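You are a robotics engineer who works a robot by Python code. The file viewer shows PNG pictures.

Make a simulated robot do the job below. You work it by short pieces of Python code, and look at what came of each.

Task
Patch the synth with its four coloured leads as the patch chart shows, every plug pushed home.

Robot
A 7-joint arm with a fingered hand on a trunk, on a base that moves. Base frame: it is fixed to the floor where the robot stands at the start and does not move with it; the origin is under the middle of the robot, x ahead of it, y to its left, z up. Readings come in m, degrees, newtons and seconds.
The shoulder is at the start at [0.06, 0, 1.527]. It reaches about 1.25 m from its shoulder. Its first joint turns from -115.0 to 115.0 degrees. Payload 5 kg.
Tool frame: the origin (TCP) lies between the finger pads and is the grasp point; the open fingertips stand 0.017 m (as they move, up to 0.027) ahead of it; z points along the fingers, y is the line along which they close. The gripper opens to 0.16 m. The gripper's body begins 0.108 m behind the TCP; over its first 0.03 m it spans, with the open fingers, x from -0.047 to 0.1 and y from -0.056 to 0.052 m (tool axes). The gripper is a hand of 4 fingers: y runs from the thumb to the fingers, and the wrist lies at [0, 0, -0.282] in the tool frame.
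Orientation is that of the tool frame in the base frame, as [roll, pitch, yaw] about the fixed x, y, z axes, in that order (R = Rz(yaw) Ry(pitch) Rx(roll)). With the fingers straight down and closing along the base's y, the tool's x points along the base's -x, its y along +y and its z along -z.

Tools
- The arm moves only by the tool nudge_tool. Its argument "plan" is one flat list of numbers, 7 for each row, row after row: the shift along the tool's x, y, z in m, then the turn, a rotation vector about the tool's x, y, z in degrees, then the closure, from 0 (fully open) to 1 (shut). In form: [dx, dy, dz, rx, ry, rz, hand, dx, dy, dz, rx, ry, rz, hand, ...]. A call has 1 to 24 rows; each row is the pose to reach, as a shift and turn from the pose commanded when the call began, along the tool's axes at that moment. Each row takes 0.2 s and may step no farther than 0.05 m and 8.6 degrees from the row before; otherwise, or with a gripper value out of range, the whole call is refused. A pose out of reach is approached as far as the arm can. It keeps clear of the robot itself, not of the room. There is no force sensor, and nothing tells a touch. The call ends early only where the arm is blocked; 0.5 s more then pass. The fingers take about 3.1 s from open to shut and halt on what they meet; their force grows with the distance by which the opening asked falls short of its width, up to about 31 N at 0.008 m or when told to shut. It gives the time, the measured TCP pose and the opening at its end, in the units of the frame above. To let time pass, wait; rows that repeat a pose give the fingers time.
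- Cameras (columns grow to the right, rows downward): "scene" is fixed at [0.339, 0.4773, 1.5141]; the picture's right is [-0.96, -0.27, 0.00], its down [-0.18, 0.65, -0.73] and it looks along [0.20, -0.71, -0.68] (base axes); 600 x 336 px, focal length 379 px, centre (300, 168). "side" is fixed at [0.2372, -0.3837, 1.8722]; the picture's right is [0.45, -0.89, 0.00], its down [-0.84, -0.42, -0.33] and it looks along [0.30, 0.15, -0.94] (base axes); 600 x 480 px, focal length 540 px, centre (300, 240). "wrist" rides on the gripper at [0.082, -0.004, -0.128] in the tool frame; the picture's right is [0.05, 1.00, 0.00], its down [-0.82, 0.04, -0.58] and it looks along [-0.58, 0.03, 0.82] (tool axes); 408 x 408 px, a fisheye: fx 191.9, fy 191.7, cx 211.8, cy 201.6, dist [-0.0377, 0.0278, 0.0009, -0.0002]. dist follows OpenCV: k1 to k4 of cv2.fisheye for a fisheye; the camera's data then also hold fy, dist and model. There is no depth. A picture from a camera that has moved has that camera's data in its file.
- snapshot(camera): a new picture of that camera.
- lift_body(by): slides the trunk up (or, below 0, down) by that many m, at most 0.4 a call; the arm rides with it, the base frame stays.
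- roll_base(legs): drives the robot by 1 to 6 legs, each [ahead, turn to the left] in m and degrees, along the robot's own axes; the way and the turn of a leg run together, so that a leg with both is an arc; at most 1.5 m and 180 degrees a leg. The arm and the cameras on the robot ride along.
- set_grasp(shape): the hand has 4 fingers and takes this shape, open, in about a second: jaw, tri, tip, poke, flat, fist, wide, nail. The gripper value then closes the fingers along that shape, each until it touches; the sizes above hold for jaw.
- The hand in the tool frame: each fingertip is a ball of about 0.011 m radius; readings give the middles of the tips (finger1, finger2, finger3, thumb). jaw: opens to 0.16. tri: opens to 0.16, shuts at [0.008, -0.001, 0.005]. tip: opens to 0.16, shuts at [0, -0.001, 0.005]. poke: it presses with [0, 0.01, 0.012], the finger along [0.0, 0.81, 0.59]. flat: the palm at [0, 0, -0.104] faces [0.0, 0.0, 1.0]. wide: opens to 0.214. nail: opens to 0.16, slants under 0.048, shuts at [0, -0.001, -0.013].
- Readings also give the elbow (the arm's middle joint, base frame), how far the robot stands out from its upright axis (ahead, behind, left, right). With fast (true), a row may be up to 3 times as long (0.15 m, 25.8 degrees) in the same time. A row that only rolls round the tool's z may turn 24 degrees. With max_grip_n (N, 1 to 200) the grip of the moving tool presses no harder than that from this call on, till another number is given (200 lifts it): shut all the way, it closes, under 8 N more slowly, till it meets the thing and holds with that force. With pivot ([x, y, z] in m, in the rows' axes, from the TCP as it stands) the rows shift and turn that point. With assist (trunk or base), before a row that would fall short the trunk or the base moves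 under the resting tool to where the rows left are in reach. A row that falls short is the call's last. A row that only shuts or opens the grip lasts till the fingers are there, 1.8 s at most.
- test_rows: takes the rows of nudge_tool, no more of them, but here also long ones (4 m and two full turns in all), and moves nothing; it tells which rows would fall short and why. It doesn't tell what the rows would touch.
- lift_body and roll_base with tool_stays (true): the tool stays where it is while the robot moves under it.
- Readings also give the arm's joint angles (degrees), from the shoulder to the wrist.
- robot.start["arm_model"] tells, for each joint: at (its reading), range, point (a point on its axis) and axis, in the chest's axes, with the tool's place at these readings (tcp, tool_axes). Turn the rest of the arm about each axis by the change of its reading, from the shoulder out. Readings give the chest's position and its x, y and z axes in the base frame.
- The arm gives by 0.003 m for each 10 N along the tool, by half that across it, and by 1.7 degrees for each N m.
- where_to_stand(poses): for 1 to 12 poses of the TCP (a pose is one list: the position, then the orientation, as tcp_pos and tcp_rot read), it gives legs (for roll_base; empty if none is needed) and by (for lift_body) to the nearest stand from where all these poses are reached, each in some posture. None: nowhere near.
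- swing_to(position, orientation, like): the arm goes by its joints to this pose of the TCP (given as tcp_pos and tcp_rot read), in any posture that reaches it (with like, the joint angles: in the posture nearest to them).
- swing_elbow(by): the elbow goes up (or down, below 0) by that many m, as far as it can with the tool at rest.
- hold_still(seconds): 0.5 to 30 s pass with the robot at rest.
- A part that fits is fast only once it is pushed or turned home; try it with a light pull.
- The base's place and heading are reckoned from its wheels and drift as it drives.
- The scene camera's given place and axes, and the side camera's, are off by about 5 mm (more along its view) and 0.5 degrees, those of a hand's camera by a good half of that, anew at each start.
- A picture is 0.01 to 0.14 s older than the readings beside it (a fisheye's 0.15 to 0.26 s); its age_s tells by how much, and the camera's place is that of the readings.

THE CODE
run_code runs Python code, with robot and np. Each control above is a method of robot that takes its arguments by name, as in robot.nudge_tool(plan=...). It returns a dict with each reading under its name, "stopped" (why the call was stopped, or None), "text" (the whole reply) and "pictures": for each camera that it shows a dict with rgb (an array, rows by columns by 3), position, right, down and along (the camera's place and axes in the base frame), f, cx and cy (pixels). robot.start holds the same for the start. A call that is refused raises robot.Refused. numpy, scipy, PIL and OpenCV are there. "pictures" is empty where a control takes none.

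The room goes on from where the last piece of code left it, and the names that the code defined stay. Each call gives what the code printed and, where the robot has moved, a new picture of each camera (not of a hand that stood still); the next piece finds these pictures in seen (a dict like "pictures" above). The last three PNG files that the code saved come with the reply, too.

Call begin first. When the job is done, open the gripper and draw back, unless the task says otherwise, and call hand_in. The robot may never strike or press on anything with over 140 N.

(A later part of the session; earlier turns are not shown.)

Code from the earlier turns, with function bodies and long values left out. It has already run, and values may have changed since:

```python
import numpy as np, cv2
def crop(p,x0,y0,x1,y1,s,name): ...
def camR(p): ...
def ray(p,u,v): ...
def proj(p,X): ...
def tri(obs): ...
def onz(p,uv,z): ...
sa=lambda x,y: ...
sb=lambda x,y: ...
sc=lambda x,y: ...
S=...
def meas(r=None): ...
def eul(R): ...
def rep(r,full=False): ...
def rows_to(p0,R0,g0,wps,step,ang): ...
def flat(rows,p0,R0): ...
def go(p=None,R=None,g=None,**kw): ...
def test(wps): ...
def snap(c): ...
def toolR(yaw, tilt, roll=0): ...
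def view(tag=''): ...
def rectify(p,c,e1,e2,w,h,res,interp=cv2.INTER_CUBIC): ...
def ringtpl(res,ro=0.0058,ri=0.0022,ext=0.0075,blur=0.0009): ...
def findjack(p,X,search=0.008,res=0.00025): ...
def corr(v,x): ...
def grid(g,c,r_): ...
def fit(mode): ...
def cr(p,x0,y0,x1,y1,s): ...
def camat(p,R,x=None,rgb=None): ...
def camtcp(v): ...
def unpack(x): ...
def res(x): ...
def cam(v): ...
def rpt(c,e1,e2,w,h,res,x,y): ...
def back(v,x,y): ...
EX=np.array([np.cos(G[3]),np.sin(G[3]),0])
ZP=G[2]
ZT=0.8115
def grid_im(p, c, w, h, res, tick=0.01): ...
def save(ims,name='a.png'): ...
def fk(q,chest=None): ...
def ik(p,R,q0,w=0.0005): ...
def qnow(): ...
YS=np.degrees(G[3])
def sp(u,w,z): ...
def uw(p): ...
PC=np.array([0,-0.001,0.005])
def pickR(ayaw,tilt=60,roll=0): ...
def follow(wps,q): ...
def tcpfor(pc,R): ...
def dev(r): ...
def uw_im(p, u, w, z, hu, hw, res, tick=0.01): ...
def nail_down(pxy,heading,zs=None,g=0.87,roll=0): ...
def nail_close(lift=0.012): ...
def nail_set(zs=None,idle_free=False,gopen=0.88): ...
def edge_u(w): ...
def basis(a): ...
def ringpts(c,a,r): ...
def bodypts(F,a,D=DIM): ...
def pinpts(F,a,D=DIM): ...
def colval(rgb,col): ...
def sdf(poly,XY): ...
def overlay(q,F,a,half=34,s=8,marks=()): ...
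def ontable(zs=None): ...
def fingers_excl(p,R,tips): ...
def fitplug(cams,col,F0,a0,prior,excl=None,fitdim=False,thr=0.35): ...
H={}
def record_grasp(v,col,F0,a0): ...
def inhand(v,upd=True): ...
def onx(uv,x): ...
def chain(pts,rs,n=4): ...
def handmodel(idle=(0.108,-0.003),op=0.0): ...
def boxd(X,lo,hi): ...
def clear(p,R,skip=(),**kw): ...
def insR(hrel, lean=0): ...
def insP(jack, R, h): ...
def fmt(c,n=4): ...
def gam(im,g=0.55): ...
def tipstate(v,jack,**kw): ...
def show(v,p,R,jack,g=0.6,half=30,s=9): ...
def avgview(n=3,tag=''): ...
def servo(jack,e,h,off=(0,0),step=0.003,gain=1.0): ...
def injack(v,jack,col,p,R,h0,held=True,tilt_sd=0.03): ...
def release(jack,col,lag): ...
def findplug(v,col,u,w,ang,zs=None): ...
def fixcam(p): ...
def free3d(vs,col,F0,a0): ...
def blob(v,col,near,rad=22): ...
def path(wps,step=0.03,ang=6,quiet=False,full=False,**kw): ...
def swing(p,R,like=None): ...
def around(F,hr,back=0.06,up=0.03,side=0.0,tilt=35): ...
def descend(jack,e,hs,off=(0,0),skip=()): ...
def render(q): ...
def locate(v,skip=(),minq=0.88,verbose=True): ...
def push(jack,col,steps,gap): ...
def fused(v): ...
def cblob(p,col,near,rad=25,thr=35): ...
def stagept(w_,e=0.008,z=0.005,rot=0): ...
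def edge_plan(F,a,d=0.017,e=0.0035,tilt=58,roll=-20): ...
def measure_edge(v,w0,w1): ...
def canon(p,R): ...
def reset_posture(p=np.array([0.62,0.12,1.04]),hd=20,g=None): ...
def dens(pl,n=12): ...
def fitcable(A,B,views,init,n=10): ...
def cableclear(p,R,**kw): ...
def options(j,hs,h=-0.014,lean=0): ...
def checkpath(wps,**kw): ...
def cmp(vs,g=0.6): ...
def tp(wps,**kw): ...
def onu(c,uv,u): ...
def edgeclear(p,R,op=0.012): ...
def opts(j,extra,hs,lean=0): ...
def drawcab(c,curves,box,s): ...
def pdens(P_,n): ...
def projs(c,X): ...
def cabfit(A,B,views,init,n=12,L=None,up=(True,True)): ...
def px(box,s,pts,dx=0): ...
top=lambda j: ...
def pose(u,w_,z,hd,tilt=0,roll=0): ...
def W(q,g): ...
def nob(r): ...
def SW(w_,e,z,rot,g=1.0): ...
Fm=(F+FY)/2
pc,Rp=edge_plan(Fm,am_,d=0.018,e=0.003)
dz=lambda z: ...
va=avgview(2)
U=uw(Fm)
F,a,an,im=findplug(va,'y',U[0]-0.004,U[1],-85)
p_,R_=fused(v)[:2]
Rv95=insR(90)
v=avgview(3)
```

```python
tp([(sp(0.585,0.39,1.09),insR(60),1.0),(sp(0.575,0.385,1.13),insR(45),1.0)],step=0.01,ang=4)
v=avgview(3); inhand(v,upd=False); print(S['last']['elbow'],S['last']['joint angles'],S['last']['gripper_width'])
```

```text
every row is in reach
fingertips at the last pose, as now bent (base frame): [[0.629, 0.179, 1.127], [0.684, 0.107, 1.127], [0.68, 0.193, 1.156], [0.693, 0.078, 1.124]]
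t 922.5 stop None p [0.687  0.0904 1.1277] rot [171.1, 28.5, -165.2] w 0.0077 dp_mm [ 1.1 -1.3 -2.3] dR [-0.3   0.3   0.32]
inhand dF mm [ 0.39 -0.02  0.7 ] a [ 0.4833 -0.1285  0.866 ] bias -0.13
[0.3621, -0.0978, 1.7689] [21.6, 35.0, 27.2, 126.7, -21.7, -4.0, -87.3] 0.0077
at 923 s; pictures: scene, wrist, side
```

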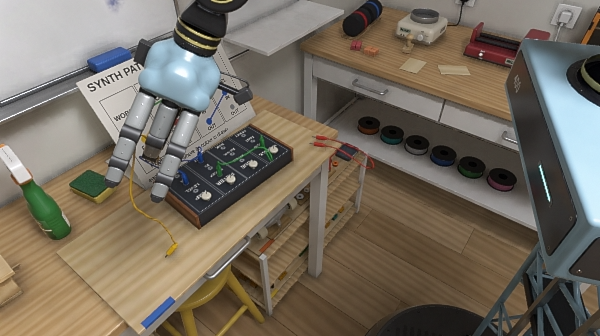

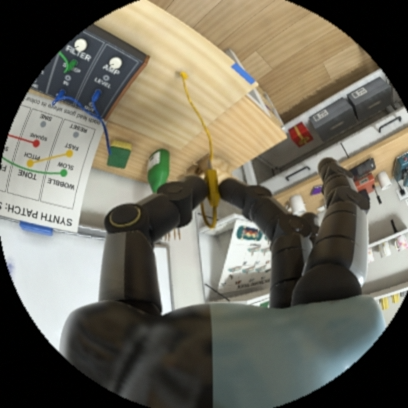

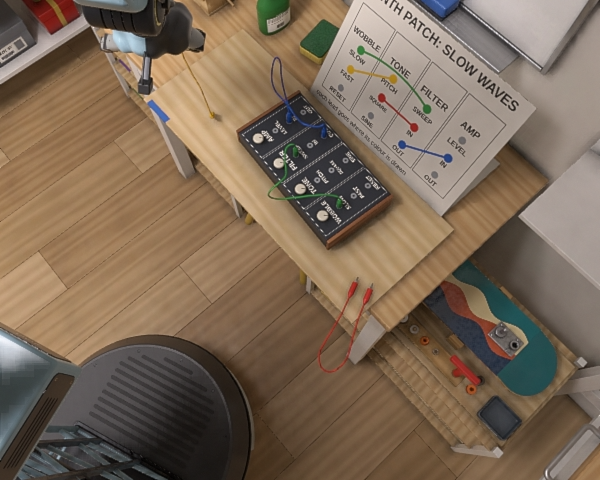

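```python
inhand(v)
for h in (-30,-20,-15,-10,0):
    R_=insR(h); p_=insP('PITCH',R_,-0.014); print(h,fmt(clear(p_,R_,skip=('PITCH',))),'|',fmt(cableclear(p_,R_)))
Ri=insR(-15)
wps=[(sp(0.58,0.36,1.09),insR(30),1.0),(sp(0.61,0.28,1.03),insR(5),1.0),(sp(0.67,0.19,0.985),Ri,1.0),(insP('PITCH',Ri,0.06),Ri,1.0),(insP('PITCH',Ri,0.012),Ri,1.0)]
print(checkpath([(a_,b_) for a_,b_,c_ in wps]))
```

```text
inhand dF mm [ 0.39 -0.02  0.7 ] a [ 0.4833 -0.1285  0.866 ] bias -0.13
-30 thumb-synth 3 f3-FOUT 6 f2-synth 7 f1-AIN 7 | thumb~green -15 f3~blue -6 palm~green -1 f1~blue 7
-20 thumb-synth 3 f2-synth 7 f1-SWEEP 11 f1-synth 12 | thumb~green -17 f3~blue -7 cam~green 1 palm~green 6
-15 thumb-synth 3 f2-synth 7 f1-synth 12 f1-SWEEP 13 | thumb~green -17 f3~blue -8 cam~green -4 palm~green 4
-10 thumb-synth 3 f2-synth 7 f1-synth 12 f1-SWEEP 17 | thumb~green -17 f3~blue -12 cam~green -4 palm~green 4
0 thumb-synth 3 f2-synth 7 f1-knob2 11 f1-synth 12 | thumb~green -16 cam~green -3 f3~blue 2 f2~green 8
clear: thumb~green 2 f3~blue 13 f1~blue 24 f1-SWEEP 24 thumb-knob1 29 thumb-synth 29
0.0017281441922715381
at 923 s; pictures: none, as the robot has not moved
```

```python
tp(wps[:4],step=0.012,ang=4)
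v=avgview(3); inhand(v,upd=False); print(S['last']['elbow'],S['last']['joint angles'],S['last']['gripper_width'])
save([cr(v,90,70,350,290,4)])
```

```text
every row is in reach
fingertips at the last pose, as now bent (base frame): [[0.731, -0.106, 0.948], [0.696, -0.189, 0.948], [0.769, -0.142, 0.977], [0.675, -0.211, 0.946]]
t 930.8 stop None p [ 0.6841 -0.2006  0.9497] rot [171.6, 28.7, 134.9] w 0.0077 dp_mm [ 0.  -2.8 -2.1] dR [0.12 0.17 0.17]
inhand dF mm [ 0.65 -0.06  1.17] a [ 0.4831 -0.1313  0.8657] bias -0.24
[0.4778, -0.0871, 1.6476] [11.5, 53.2, -3.9, 120.7, 11.0, -23.2, -71.2] 0.0077
at 931 s; pictures: scene, wrist, side, a.png
```

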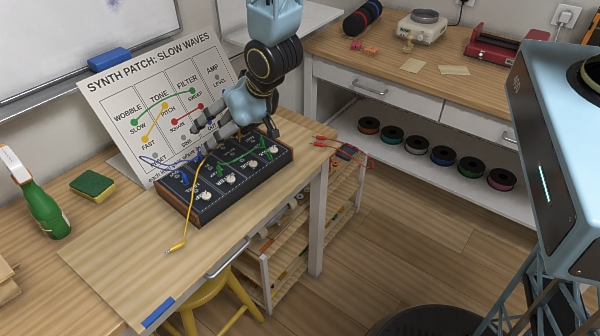

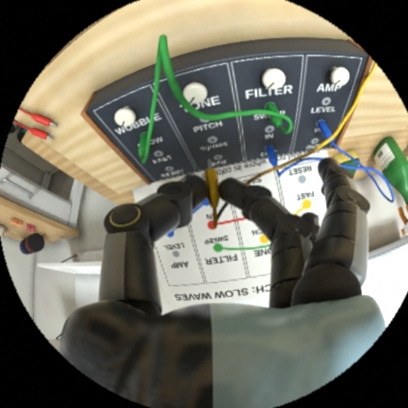

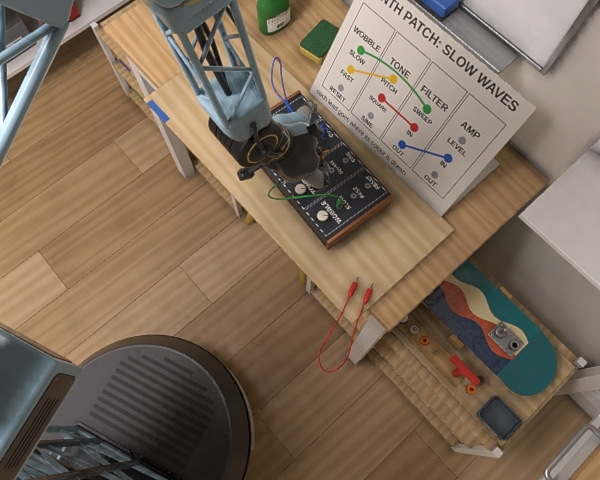

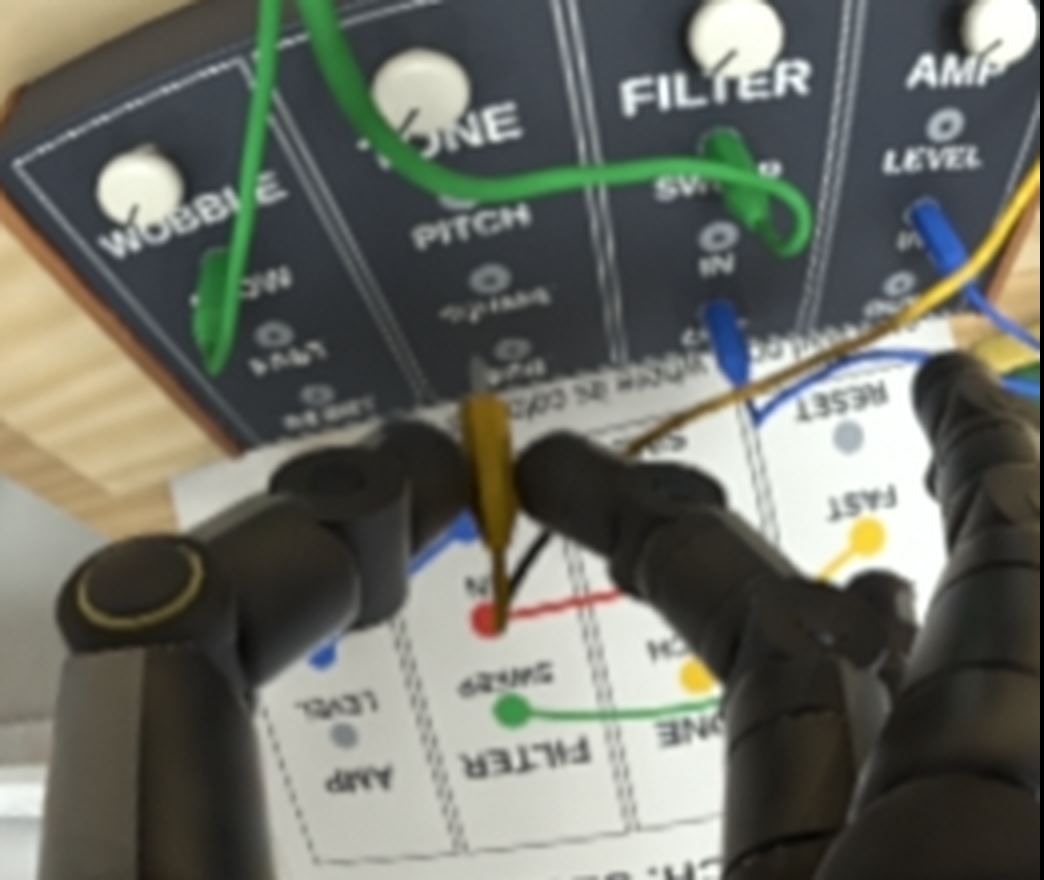

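```python
tp(wps[4:],step=0.008)
v=avgview(3); inhand(v)
p,R,e=tipstate(v,'PITCH')
save([show(v,p,R,'PITCH',half=36,s=8)])
print(H)
```

```text
every row is in reach
fingertips at the last pose, as now bent (base frame): [[0.731, -0.106, 0.9], [0.696, -0.189, 0.9], [0.769, -0.142, 0.929], [0.675, -0.211, 0.898]]
t 933.0 stop None p [ 0.6825 -0.1968  0.9036] rot [171.6, 28.7, 134.9] w 0.0077 dp_mm [-1.6  1.  -0.2] dR [0.12 0.17 0.17]
inhand dF mm [0.01 0.13 0.02] a [ 0.486  -0.0742  0.8708] bias 0.5
loc 19 feat; shift [ 0.9  0.2 -0.4] [-0.02  0.03 -0.11] med px 0.04
tip-jack fwd,left,up mm [-0.18  1.34 12.  ] lean fwd,left deg [-0.4  3. ]
{'F': array([ 0.0082, -0.0014,  0.0199]), 'a': array([ 0.486 , -0.0742,  0.8708]), 'col': 'y', 'F0': array([ 0.0082, -0.0016,  0.0199]), 'a0': array([ 0.4831, -0.1321,  0.8655])}
at 934 s; pictures: scene, wrist, side, a.png
```

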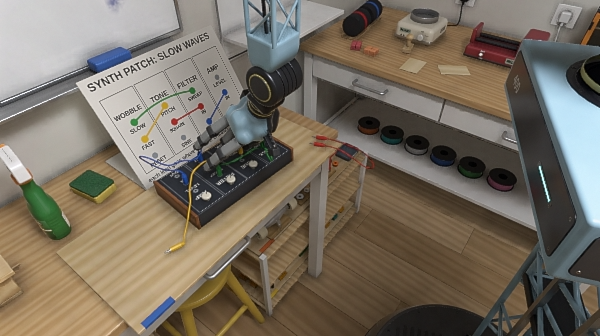

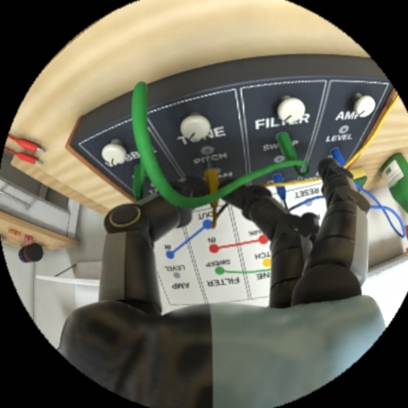

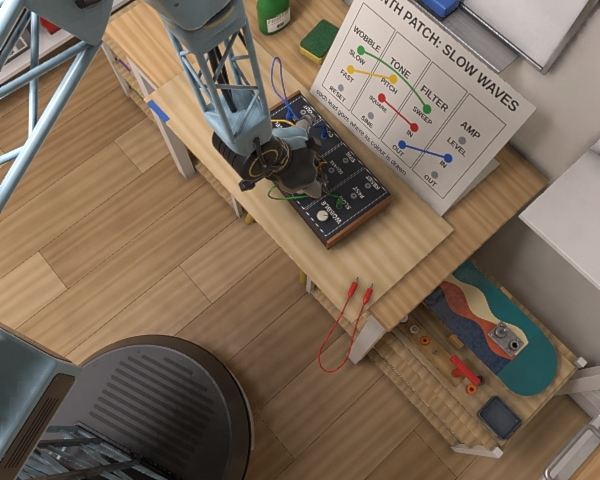

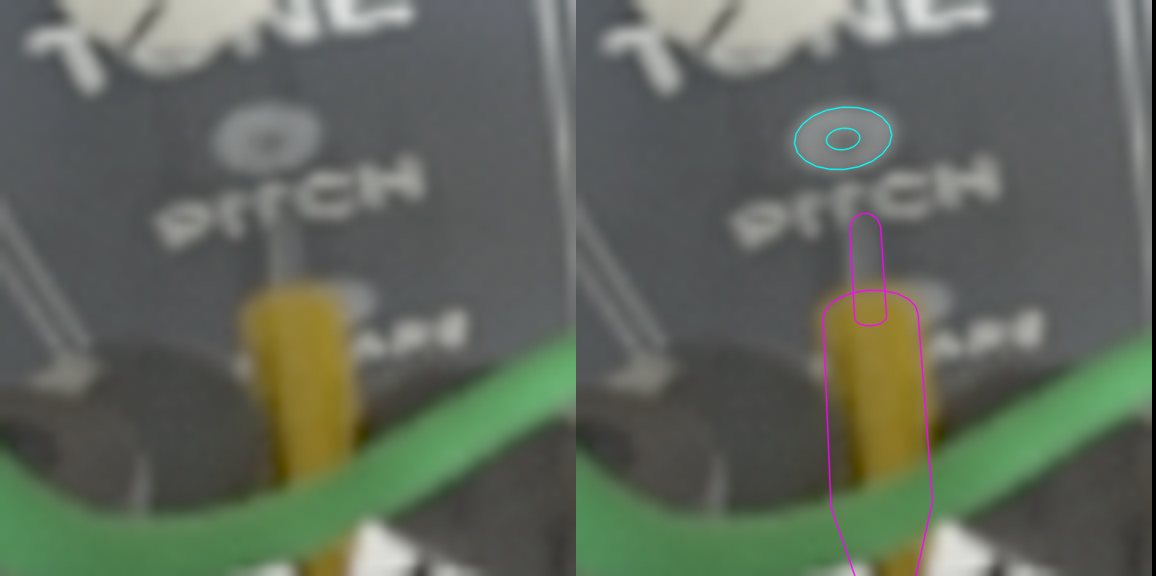

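```python
H['F']=np.array([0.0082,-0.0017,0.0199]); H['a']=np.array([0.4831,-0.1313,0.8657])
p,R,e=tipstate(v,'PITCH')
ims=[]
for h in (0.005,0.002):
    servo('PITCH',e,h)
    v=avgview(3); inhand(v,upd=False); p,R,e=tipstate(v,'PITCH'); ims.append(show(v,p,R,'PITCH',half=30,s=7))
save(ims)
```

```text
loc 19 feat; shift [ 0.9  0.2 -0.4] [-0.02  0.03 -0.11] med px 0.04
tip-jack fwd,left,up mm [-0.09  0.28 12.  ] lean fwd,left deg [-0.1 -0.2]
inhand dF mm [-1.04 -0.53 -1.88] a [ 0.4701 -0.2661  0.8416] bias 2.1
loc 18 feat; shift [ 0.2 -0.  -0.3] [-0.02  0.   -0.12] med px 0.05
tip-jack fwd,left,up mm [ 0.39 -0.86  4.41] lean fwd,left deg [-0.1 -0.2]
inhand dF mm [-0.66  0.43 -1.18] a [0.4873 0.0122 0.8731] bias 1.67
loc 18 feat; shift [ 0.3  0.5 -0.6] [-0.01  0.03 -0.07] med px 0.05
tip-jack fwd,left,up mm [-0.61 -0.24  1.89] lean fwd,left deg [-0.1 -0.2]
at 936 s; pictures: scene, wrist, side, a.png
```

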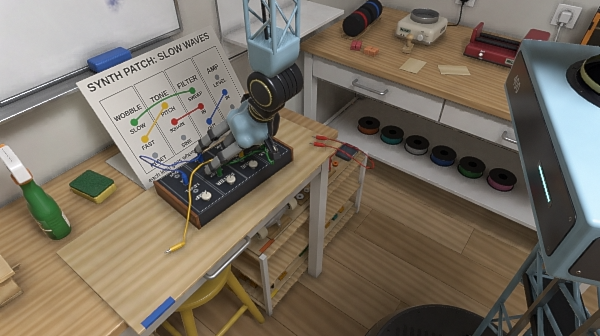

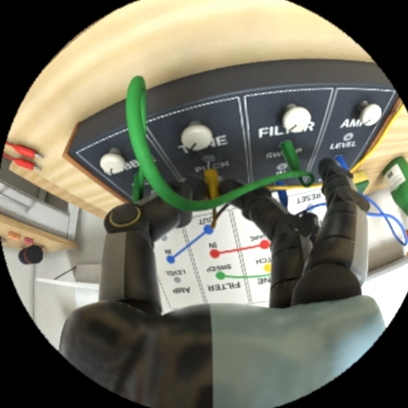

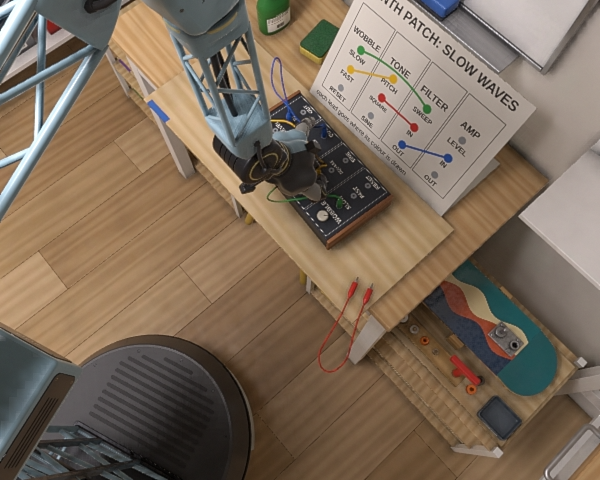

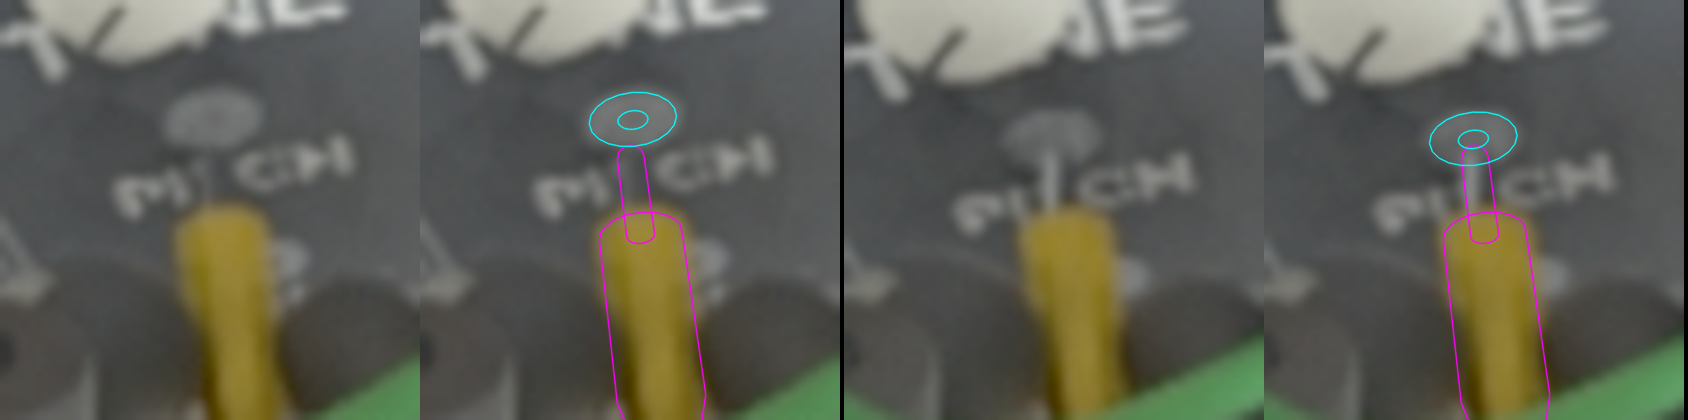

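```python
ims=[]
for h in (-0.001,-0.0035,-0.0055):
    servo('PITCH',e,h,gain=0.7)
    v=avgview(3); p,R,e=tipstate(v,'PITCH'); ims.append(show(v,p,R,'PITCH',half=26,s=6))
    print('  lag',np.round((np.array(S['last']['tcp_pos'])-S['p'])*1000,1),S['last']['gripper_width'])
save(ims)
```

```text
loc 16 feat; shift [ 0.4  0.6 -0.6] [ 0.    0.08 -0.04] med px 0.05
tip-jack fwd,left,up mm [-0.09  0.76 -0.36] lean fwd,left deg [-0.1 -0.2]
  lag [-0.9 -0.6 -1.2] 0.0077
loc 16 feat; shift [0.7 0.1 0. ] [ 0.02  0.03 -0.11] med px 0.05
tip-jack fwd,left,up mm [-0.08  0.56 -3.32] lean fwd,left deg [-0.1 -0.3]
  lag [-1.2  1.1 -1.5] 0.0083
loc 15 feat; shift [0.9 0.6 0.2] [-0.05  0.03 -0.11] med px 0.05
tip-jack fwd,left,up mm [ 0.54  0.25 -4.56] lean fwd,left deg [-0.1 -0.2]
  lag [ 0.2 -1.  -0.1] 0.0084
at 939 s; pictures: scene, wrist, side, a.png
```

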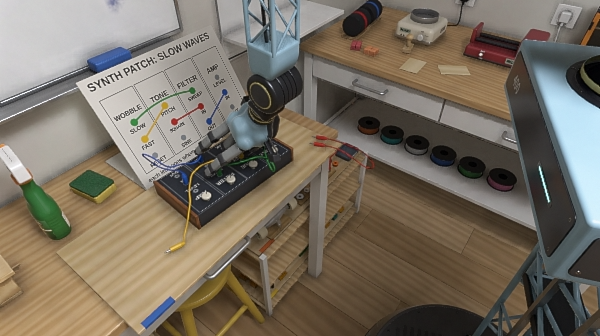

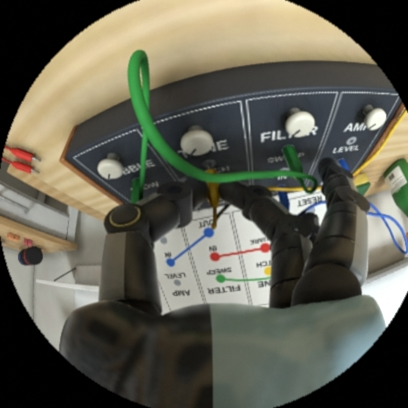

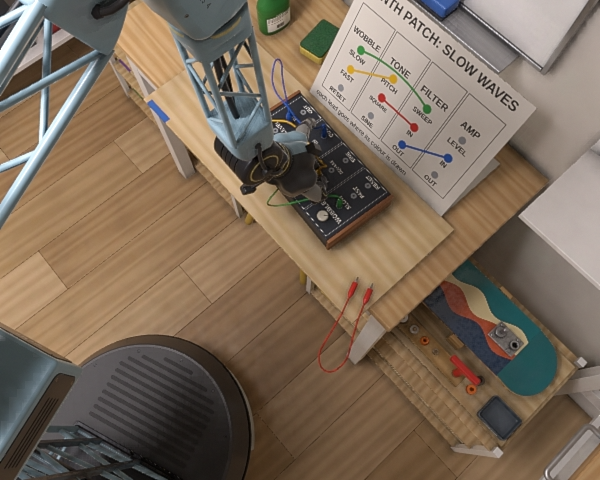

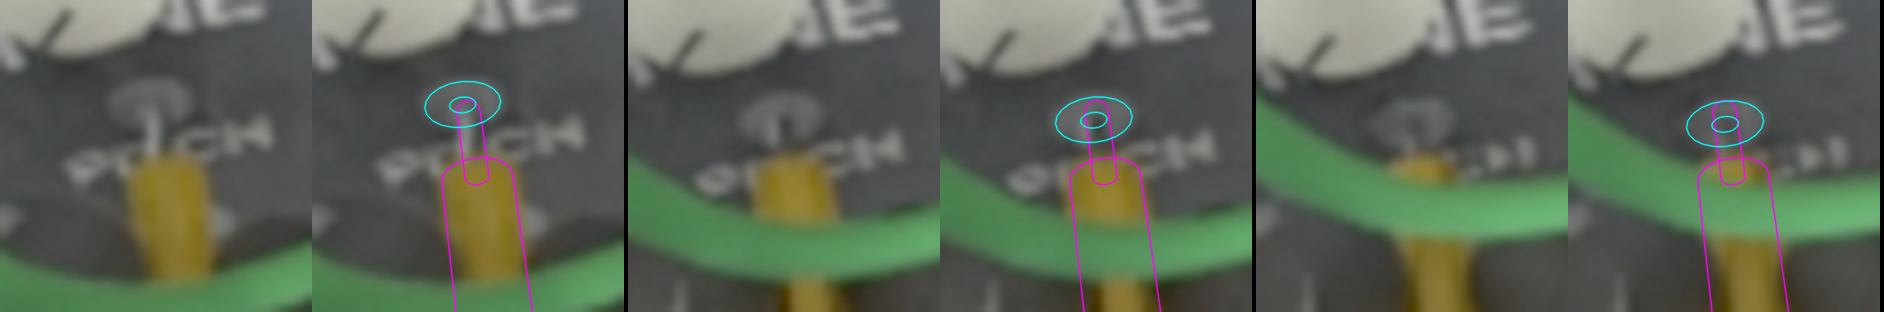

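```python
def push2(jack,steps):
    ims=[]
    for s_ in steps:
        path([(S['p']+dz(-s_),S['R'],1.0)],step=0.003,quiet=True)
        v=avgview(3); p,R,e=tipstate(v,jack)
        lag=np.array(S['last']['tcp_pos'])-S['p']
        print('  lag',np.round(lag*1000,1),'w',S['last']['gripper_width'],'pinch h %.1f'%(((p+R@PC)[2]-ZP)*1000))
        ims.append(show(v,p,R,jack,half=32,s=5))
    save(ims); return lag[2]
go(g=1.0,max_grip_n=25)
lag=push2('PITCH',[0.004,0.004,0.003])
```

```text
t 939.8 stop None p [ 0.6841 -0.1993  0.8857] rot [171.6, 28.7, 134.8] w 0.0076 dp_mm [-0.  -1.2 -0.5] dR [0.12 0.17 0.07]
loc 16 feat; shift [0.7 0.4 0.4] [ 0.03  0.05 -0.02] med px 0.08
tip-jack fwd,left,up mm [ 0.22 -0.28 -8.25] lean fwd,left deg [-0.1 -0.2]
  lag [-0.9  0.2  0.4] w 0.0076 pinch h 22.7
loc 16 feat; shift [0.2 0.2 1.6] [ 0.02  0.01 -0.08] med px 0.06
tip-jack fwd,left,up mm [ -0.    -0.4  -10.18] lean fwd,left deg [-0.  -0.2]
  lag [-1.3  0.2  2.1] w 0.0079 pinch h 20.8
loc 14 feat; shift [ 1.  -0.3  0.1] [ 0.01  0.03 -0.09] med px 0.05
tip-jack fwd,left,up mm [ -0.16  -0.06 -13.5 ] lean fwd,left deg [-0.  -0.2]
  lag [-0.8  1.4  3.2] w 0.008 pinch h 17.5
at 943 s; pictures: scene, wrist, side, a.png
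```

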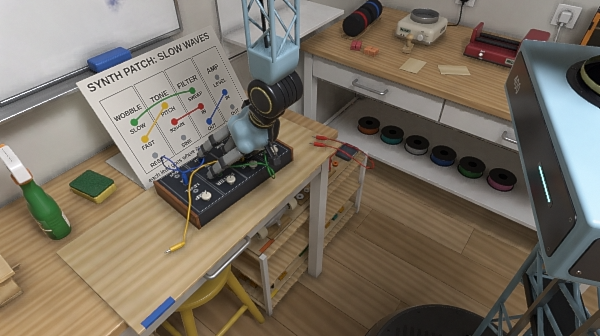

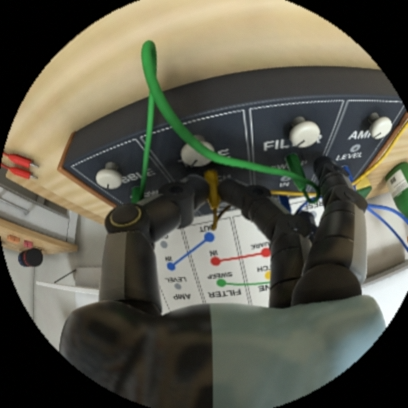

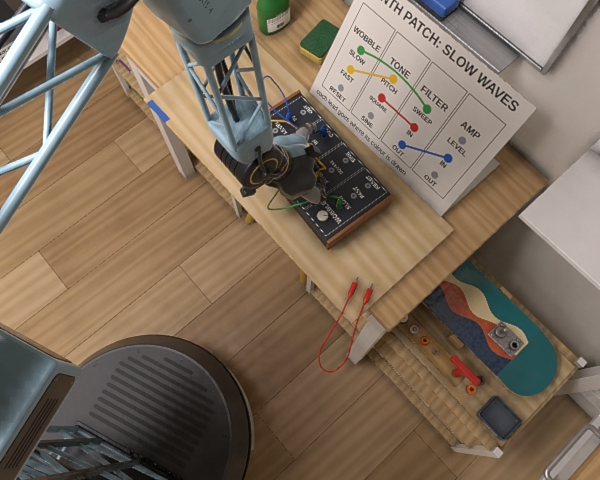

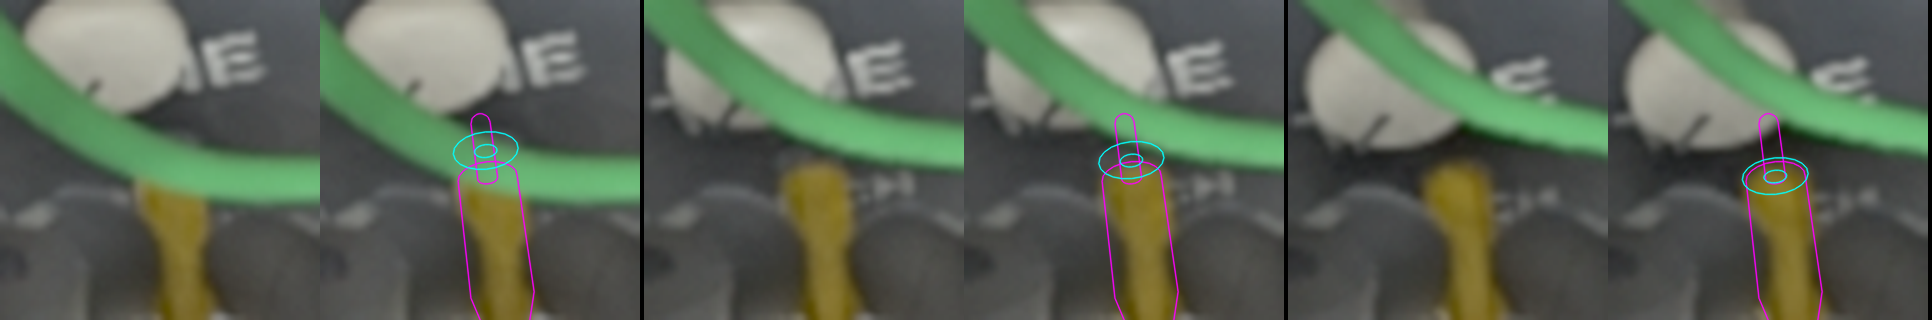

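```python
gap,lag=push('PITCH','y',[0.002,0.002,0.001],0.001)
print(gap,lag)
```

```text
w 0.008 lag [-0.3  0.6  3.1] [-0.04  0.03 -0.07] pinch h 16.2
PITCH gap mm -0.5 xy [0.1 0.2] lean [0.4 0.1] bias 0.62
w 0.0083 lag [-0.4  0.5  4.7] [-0.02 -0.01 -0.06] pinch h 15.8
PITCH gap mm -0.8 xy [0.1 0.1] lean [0.3 0. ] bias 0.59
w 0.0084 lag [-0.5  0.4  5.5] [-0.04 -0.04 -0.04] pinch h 15.6
PITCH gap mm -0.9 xy [0.1 0.2] lean [0.6 0.2] bias 0.59
-0.0008661566221446204 0.005455492631260328
at 946 s; pictures: scene, wrist, side, a.png
```

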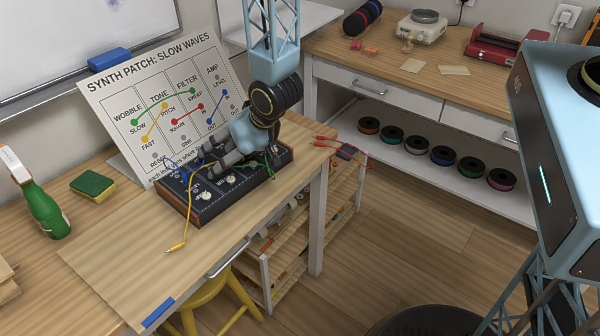

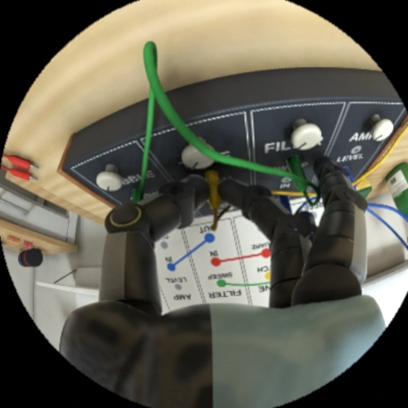

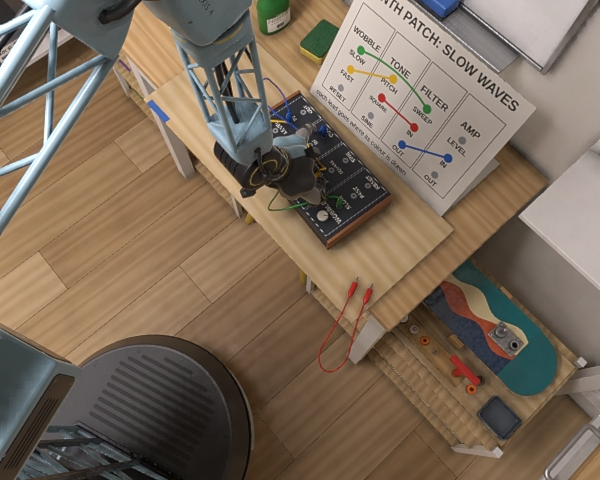

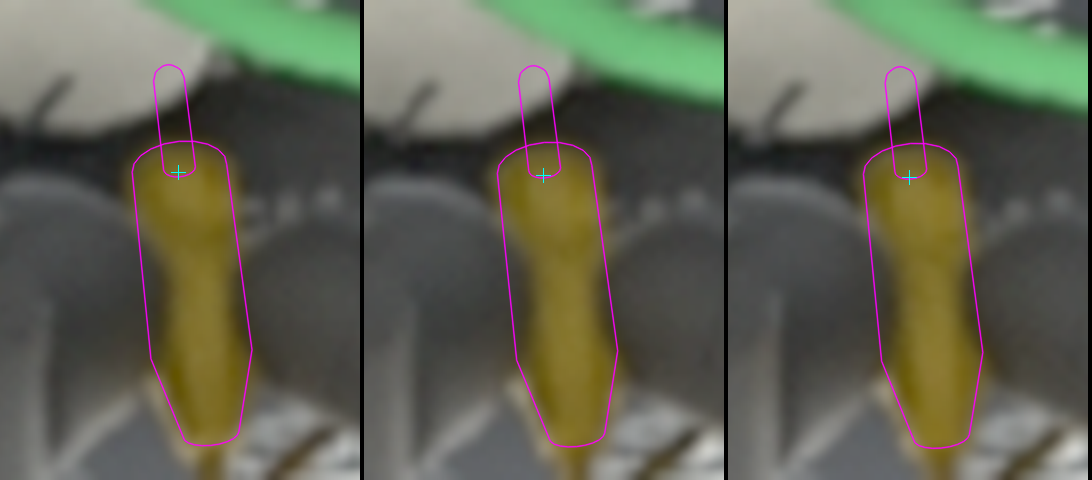

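```python
r=release('PITCH','y',lag)
p0=S['p'].copy(); R0=S['R'].copy()
path([(p0-R0[:,2]*0.03,R0,0.86),(p0-R0[:,2]*0.04+dz(0.09),R0,0.86)],step=0.012,max_grip_n=5)
v=avgview(3); sc_=snap('scene')
save([cr(v,90,50,390,230,3.5),cr(sc_,150,130,290,270,4.5)])
```

```text
loc 13 feat; shift [ 0.5 -0.2 -0.2] [-0.04  0.03 -0.08] med px 0.05
PITCH gap mm 1.3 xy [0.1 0.3] lean [-0.1 -0.6] bias 0.53
t 953.8 stop None p [ 0.6621 -0.1851  1.0134] rot [171.6, 28.7, 134.8] w 0.0232 dp_mm [ 0.9  0.7 -1.3] dR [0.12 0.17 0.07]
at 954 s; pictures: scene, wrist, side, a.png
```

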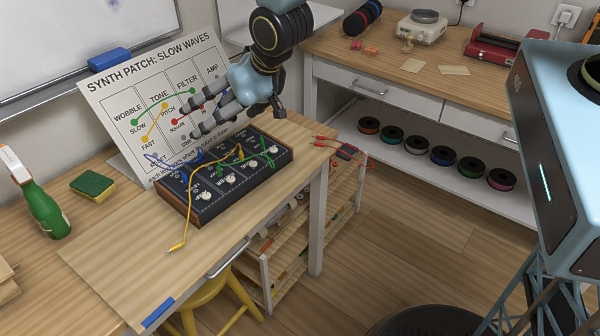

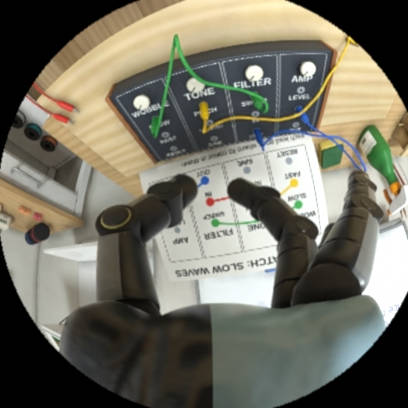

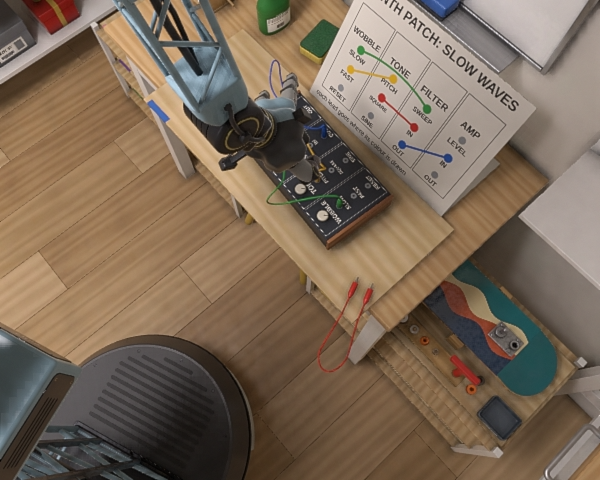

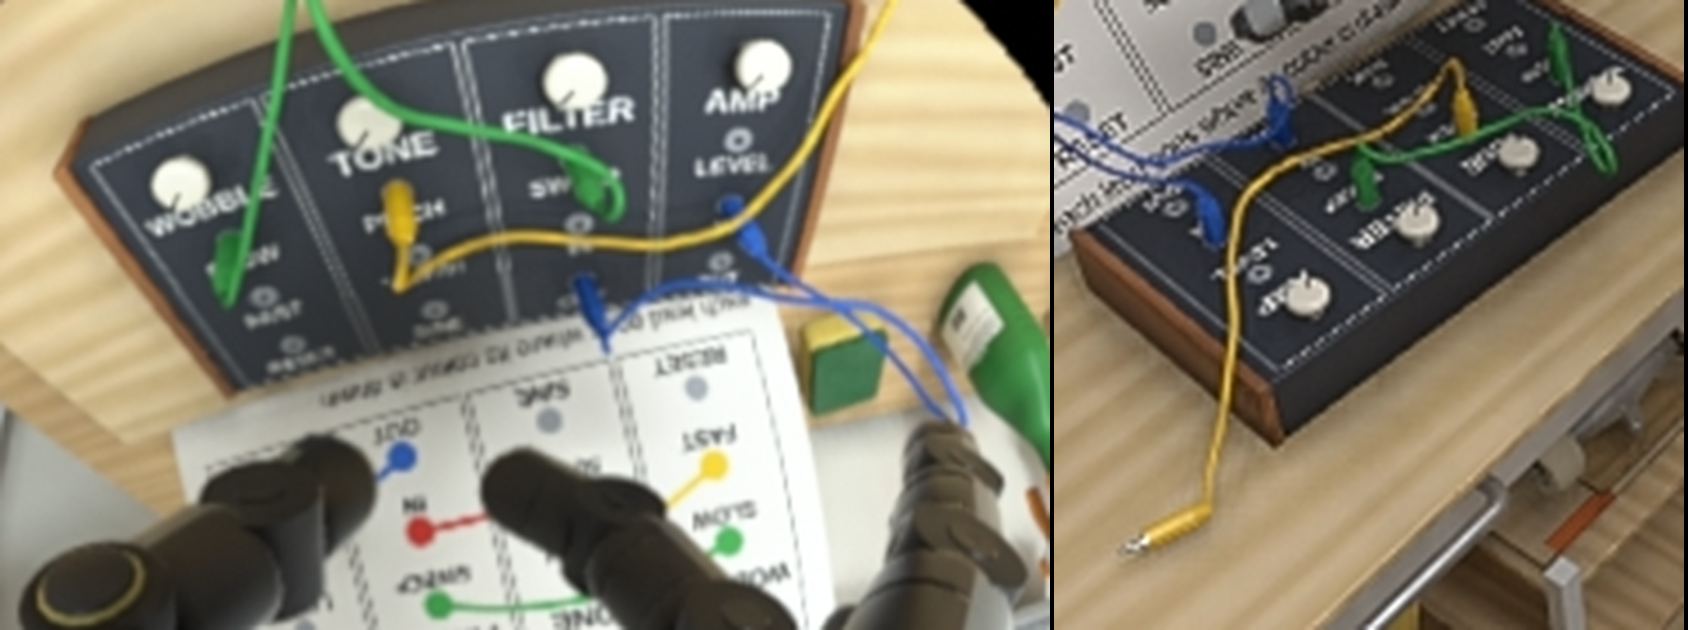

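```python
sc2=fixcam(sc_)
Ff=onz(sc2,np.array([150+(1143-1054)/4.5-0.5,130+540/4.5-0.5]),ZT+0.005); Fr=onz(sc2,np.array([150+(1210-1054)/4.5-0.5,130+512/4.5-0.5]),ZT+0.005)
print(uw(Ff),uw(Fr)); d_=uw(Ff)-uw(Fr); an=np.degrees(np.arctan2(d_[1],d_[0])); print(an)
hd=an-180
tp([(sp(0.62,0.30,1.05),toolR(YS-45,10),0.86),(sp(0.60,0.42,0.98),toolR(YS+hd,0),0.86)],step=0.025)
robot.set_grasp(shape='nail'); S['g']=0
go(g=0.8); robot.hold_still(seconds=1.0)
U=uw(Ff)
tp([(sp(U[0],U[1]+0.0,0.89),toolR(YS+hd,0),0.8)],step=0.02)
v=avgview(3)
F,a,an,im=findplug(v,'y',U[0],U[1],an)
print(S['last']['elbow'])
save([im])
```

```text
[0.6331 0.4007 0.8165] [0.6225 0.3692 0.8165]
71.49033573099013
every row is in reach
fingertips at the last pose, as now bent (base frame): [[0.834, 0.046, 0.995], [0.739, 0.097, 0.973], [0.792, 0.003, 0.995], [0.707, 0.129, 0.976]]
t 958.6 stop None p [0.7249 0.1126 0.9787] rot [180.0, -0.1, 45.2] w 0.0231 dp_mm [ 1.1  0.6 -1.3] dR [ 0.07 -0.07 -0.1 ]
t 963.3 stop None p [0.7248 0.1127 0.9787] rot [-179.9, 0.2, 45.3] w 0.0313 dp_mm [ 1.   0.7 -1.3] dR [-0.07  0.21  0.  ]
every row is in reach
fingertips at the last pose, as now bent (base frame): [[0.855, 0.014, 0.904], [0.763, 0.062, 0.901], [0.812, -0.028, 0.905], [0.724, 0.101, 0.904]]
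t 966.4 stop None p [0.7447 0.0786 0.8897] rot [-179.9, 0.2, 45.3] w 0.0316 dp_mm [-0.2 -1.6 -0.3] dR [-0.07  0.21  0.  ]
face [0.6337 0.3981 0.8165] dir 78.1 bias 0.37
[0.4811, 0.2388, 1.516]
at 967 s; pictures: scene, wrist, side, a.png
```

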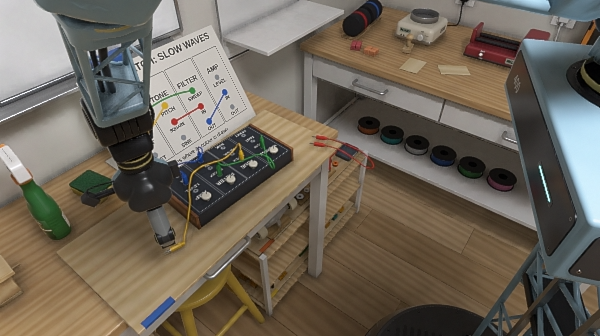

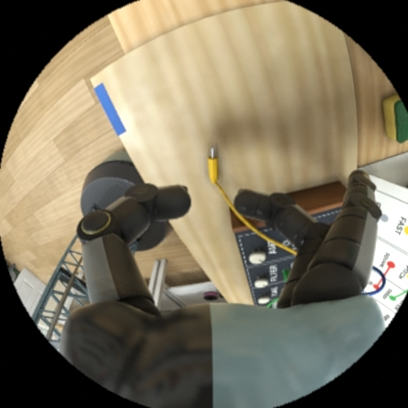

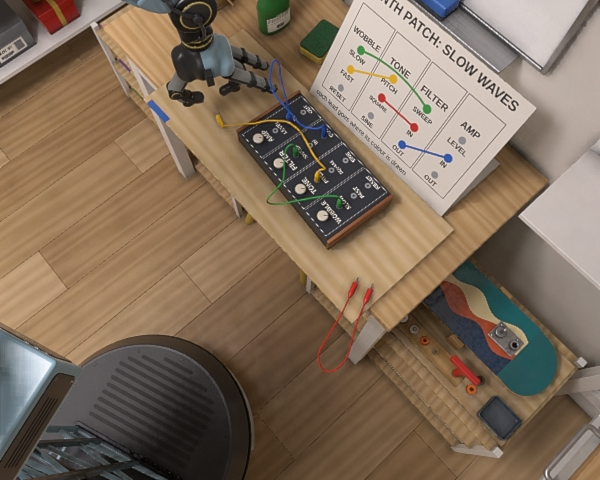

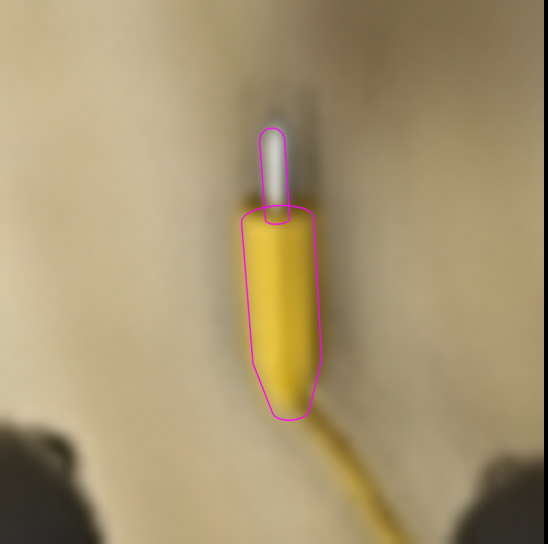

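```python
for hd in (-102,-92,-86):
    R_=toolR(YS+hd,0); p_=F-a*0.012; p_=np.array([p_[0],p_[1],ZT+0.002]); print(hd,fmt(nob(clear(p_,R_,op=0.008))),'|',fmt(cableclear(p_,R_,op=0.008)))
nail_down(F-a*0.012,YS-88,g=0.86)
v=view()
save([cr(v,120,130,300,240,5)])
```

```text
-102 f3-synth -6 f2-synth 36 f3-AIN 43 f1-synth 53 | f3~blue 53 palm~blue 65 f2~blue 80 f1~blue 86
-92 f3-synth 15 f2-synth 46 thumb-synth 56 f3-AIN 63 | f3~blue 57 palm~blue 62 f2~blue 84 f1~blue 99
-86 f3-synth 24 f2-synth 51 thumb-synth 53 palm-synth 71 | f3~blue 61 palm~blue 61 f2~blue 87 f1~blue 107
down [ 0.3 -0.6 -0.5] [-0.01  0.22  0.09] 0.022 None
at 974 s; pictures: scene, wrist, side, a.png
```

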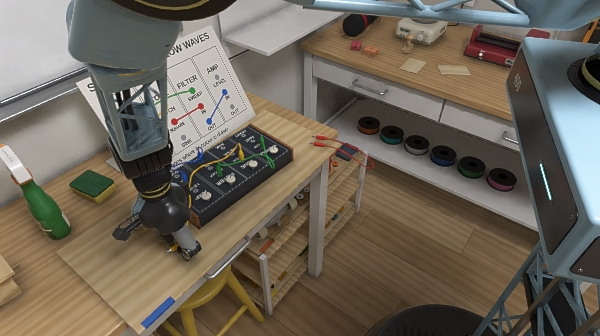

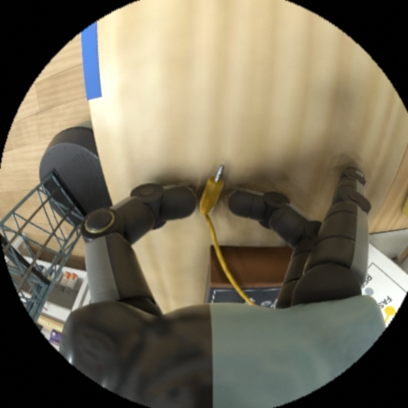

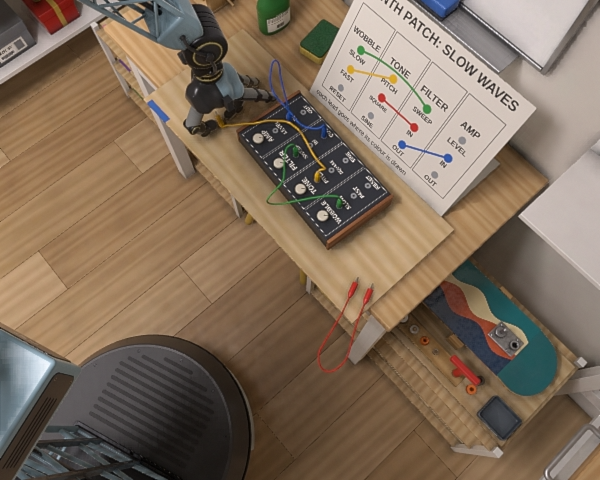

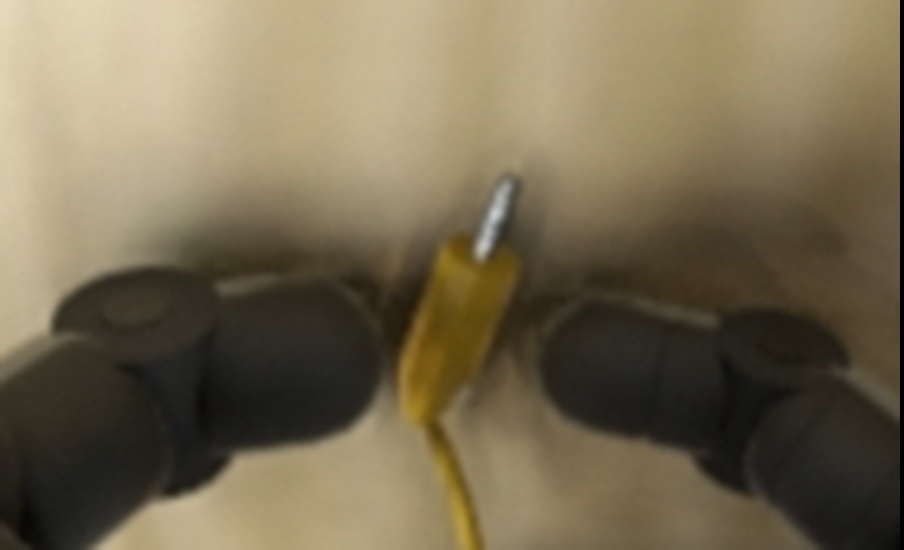

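```python
nail_close(0.02)
v=view()
save([cr(v,120,130,300,240,5)])
```

```text
shut [ 1.6 -1.5  2.1] [-0.54 -0.96 -0.01] 0.0046 [[0.0297, 0.1098, -0.003], [-0.0001, 0.0111, -0.0121], [-0.0305, 0.1082, -0.0034], [0.0002, -0.0153, -0.0138]]
lift [ 0.  -0.7  0.9] [-0.05  0.13 -0.01] 0.0046 [[0.0303, 0.1013, 0.0018], [-0.0001, 0.0111, -0.0121], [-0.0297, 0.1008, 0.0017], [0.0002, -0.0153, -0.0138]]
at 978 s; pictures: scene, wrist, side, a.png
```

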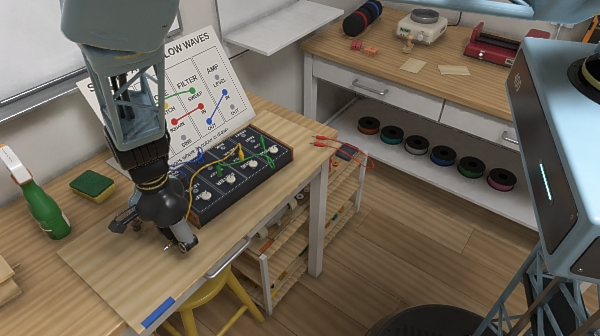

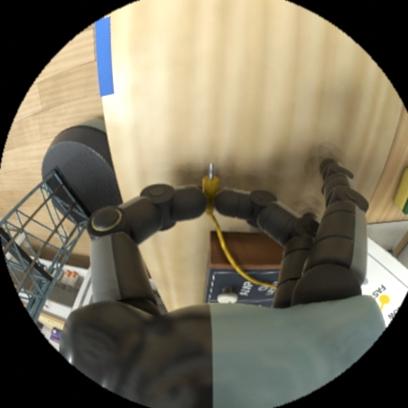

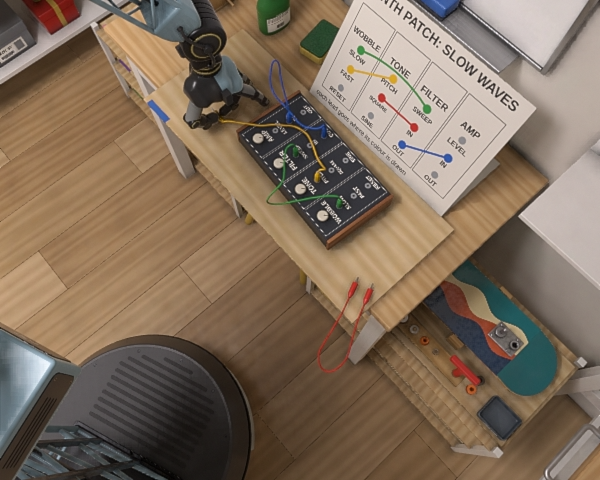

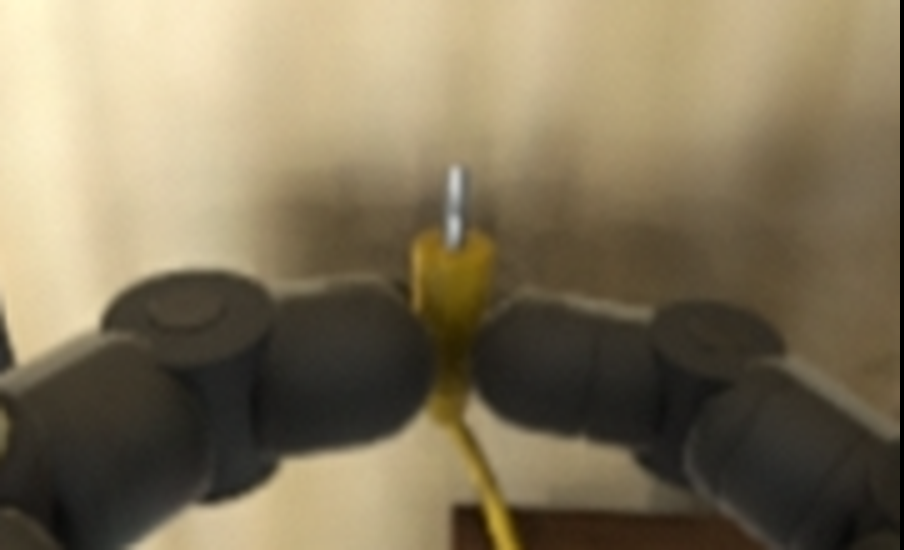

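```python
def Z(u,w_,z,hd,g=1.0): return (sp(u,w_,z),toolR(YS+hd,0),g)
wps=[Z(0.63,0.38,0.88,-88),Z(0.63,0.36,0.98,-80),Z(0.62,0.29,1.08,-62),Z(0.57,0.17,1.09,-20)]
tp(wps,step=0.012,ang=4)
print(S['last']['elbow'],S['last']['gripper_width'])
```

```text
every row is in reach
fingertips at the last pose, as now bent (base frame): [[0.639, -0.007, 1.088], [0.595, -0.091, 1.102], [0.68, -0.051, 1.088], [0.575, -0.11, 1.104]]
t 986.4 stop None p [ 0.5864 -0.1009  1.0903] rot [-179.9, 0.2, 133.6] w 0.0042 dp_mm [-0.1 -1.9  0.3] dR [-0.21 -0.07 -0.21]
[0.3845, 0.0501, 1.7625] 0.0042
at 986 s; pictures: scene, wrist, side
```

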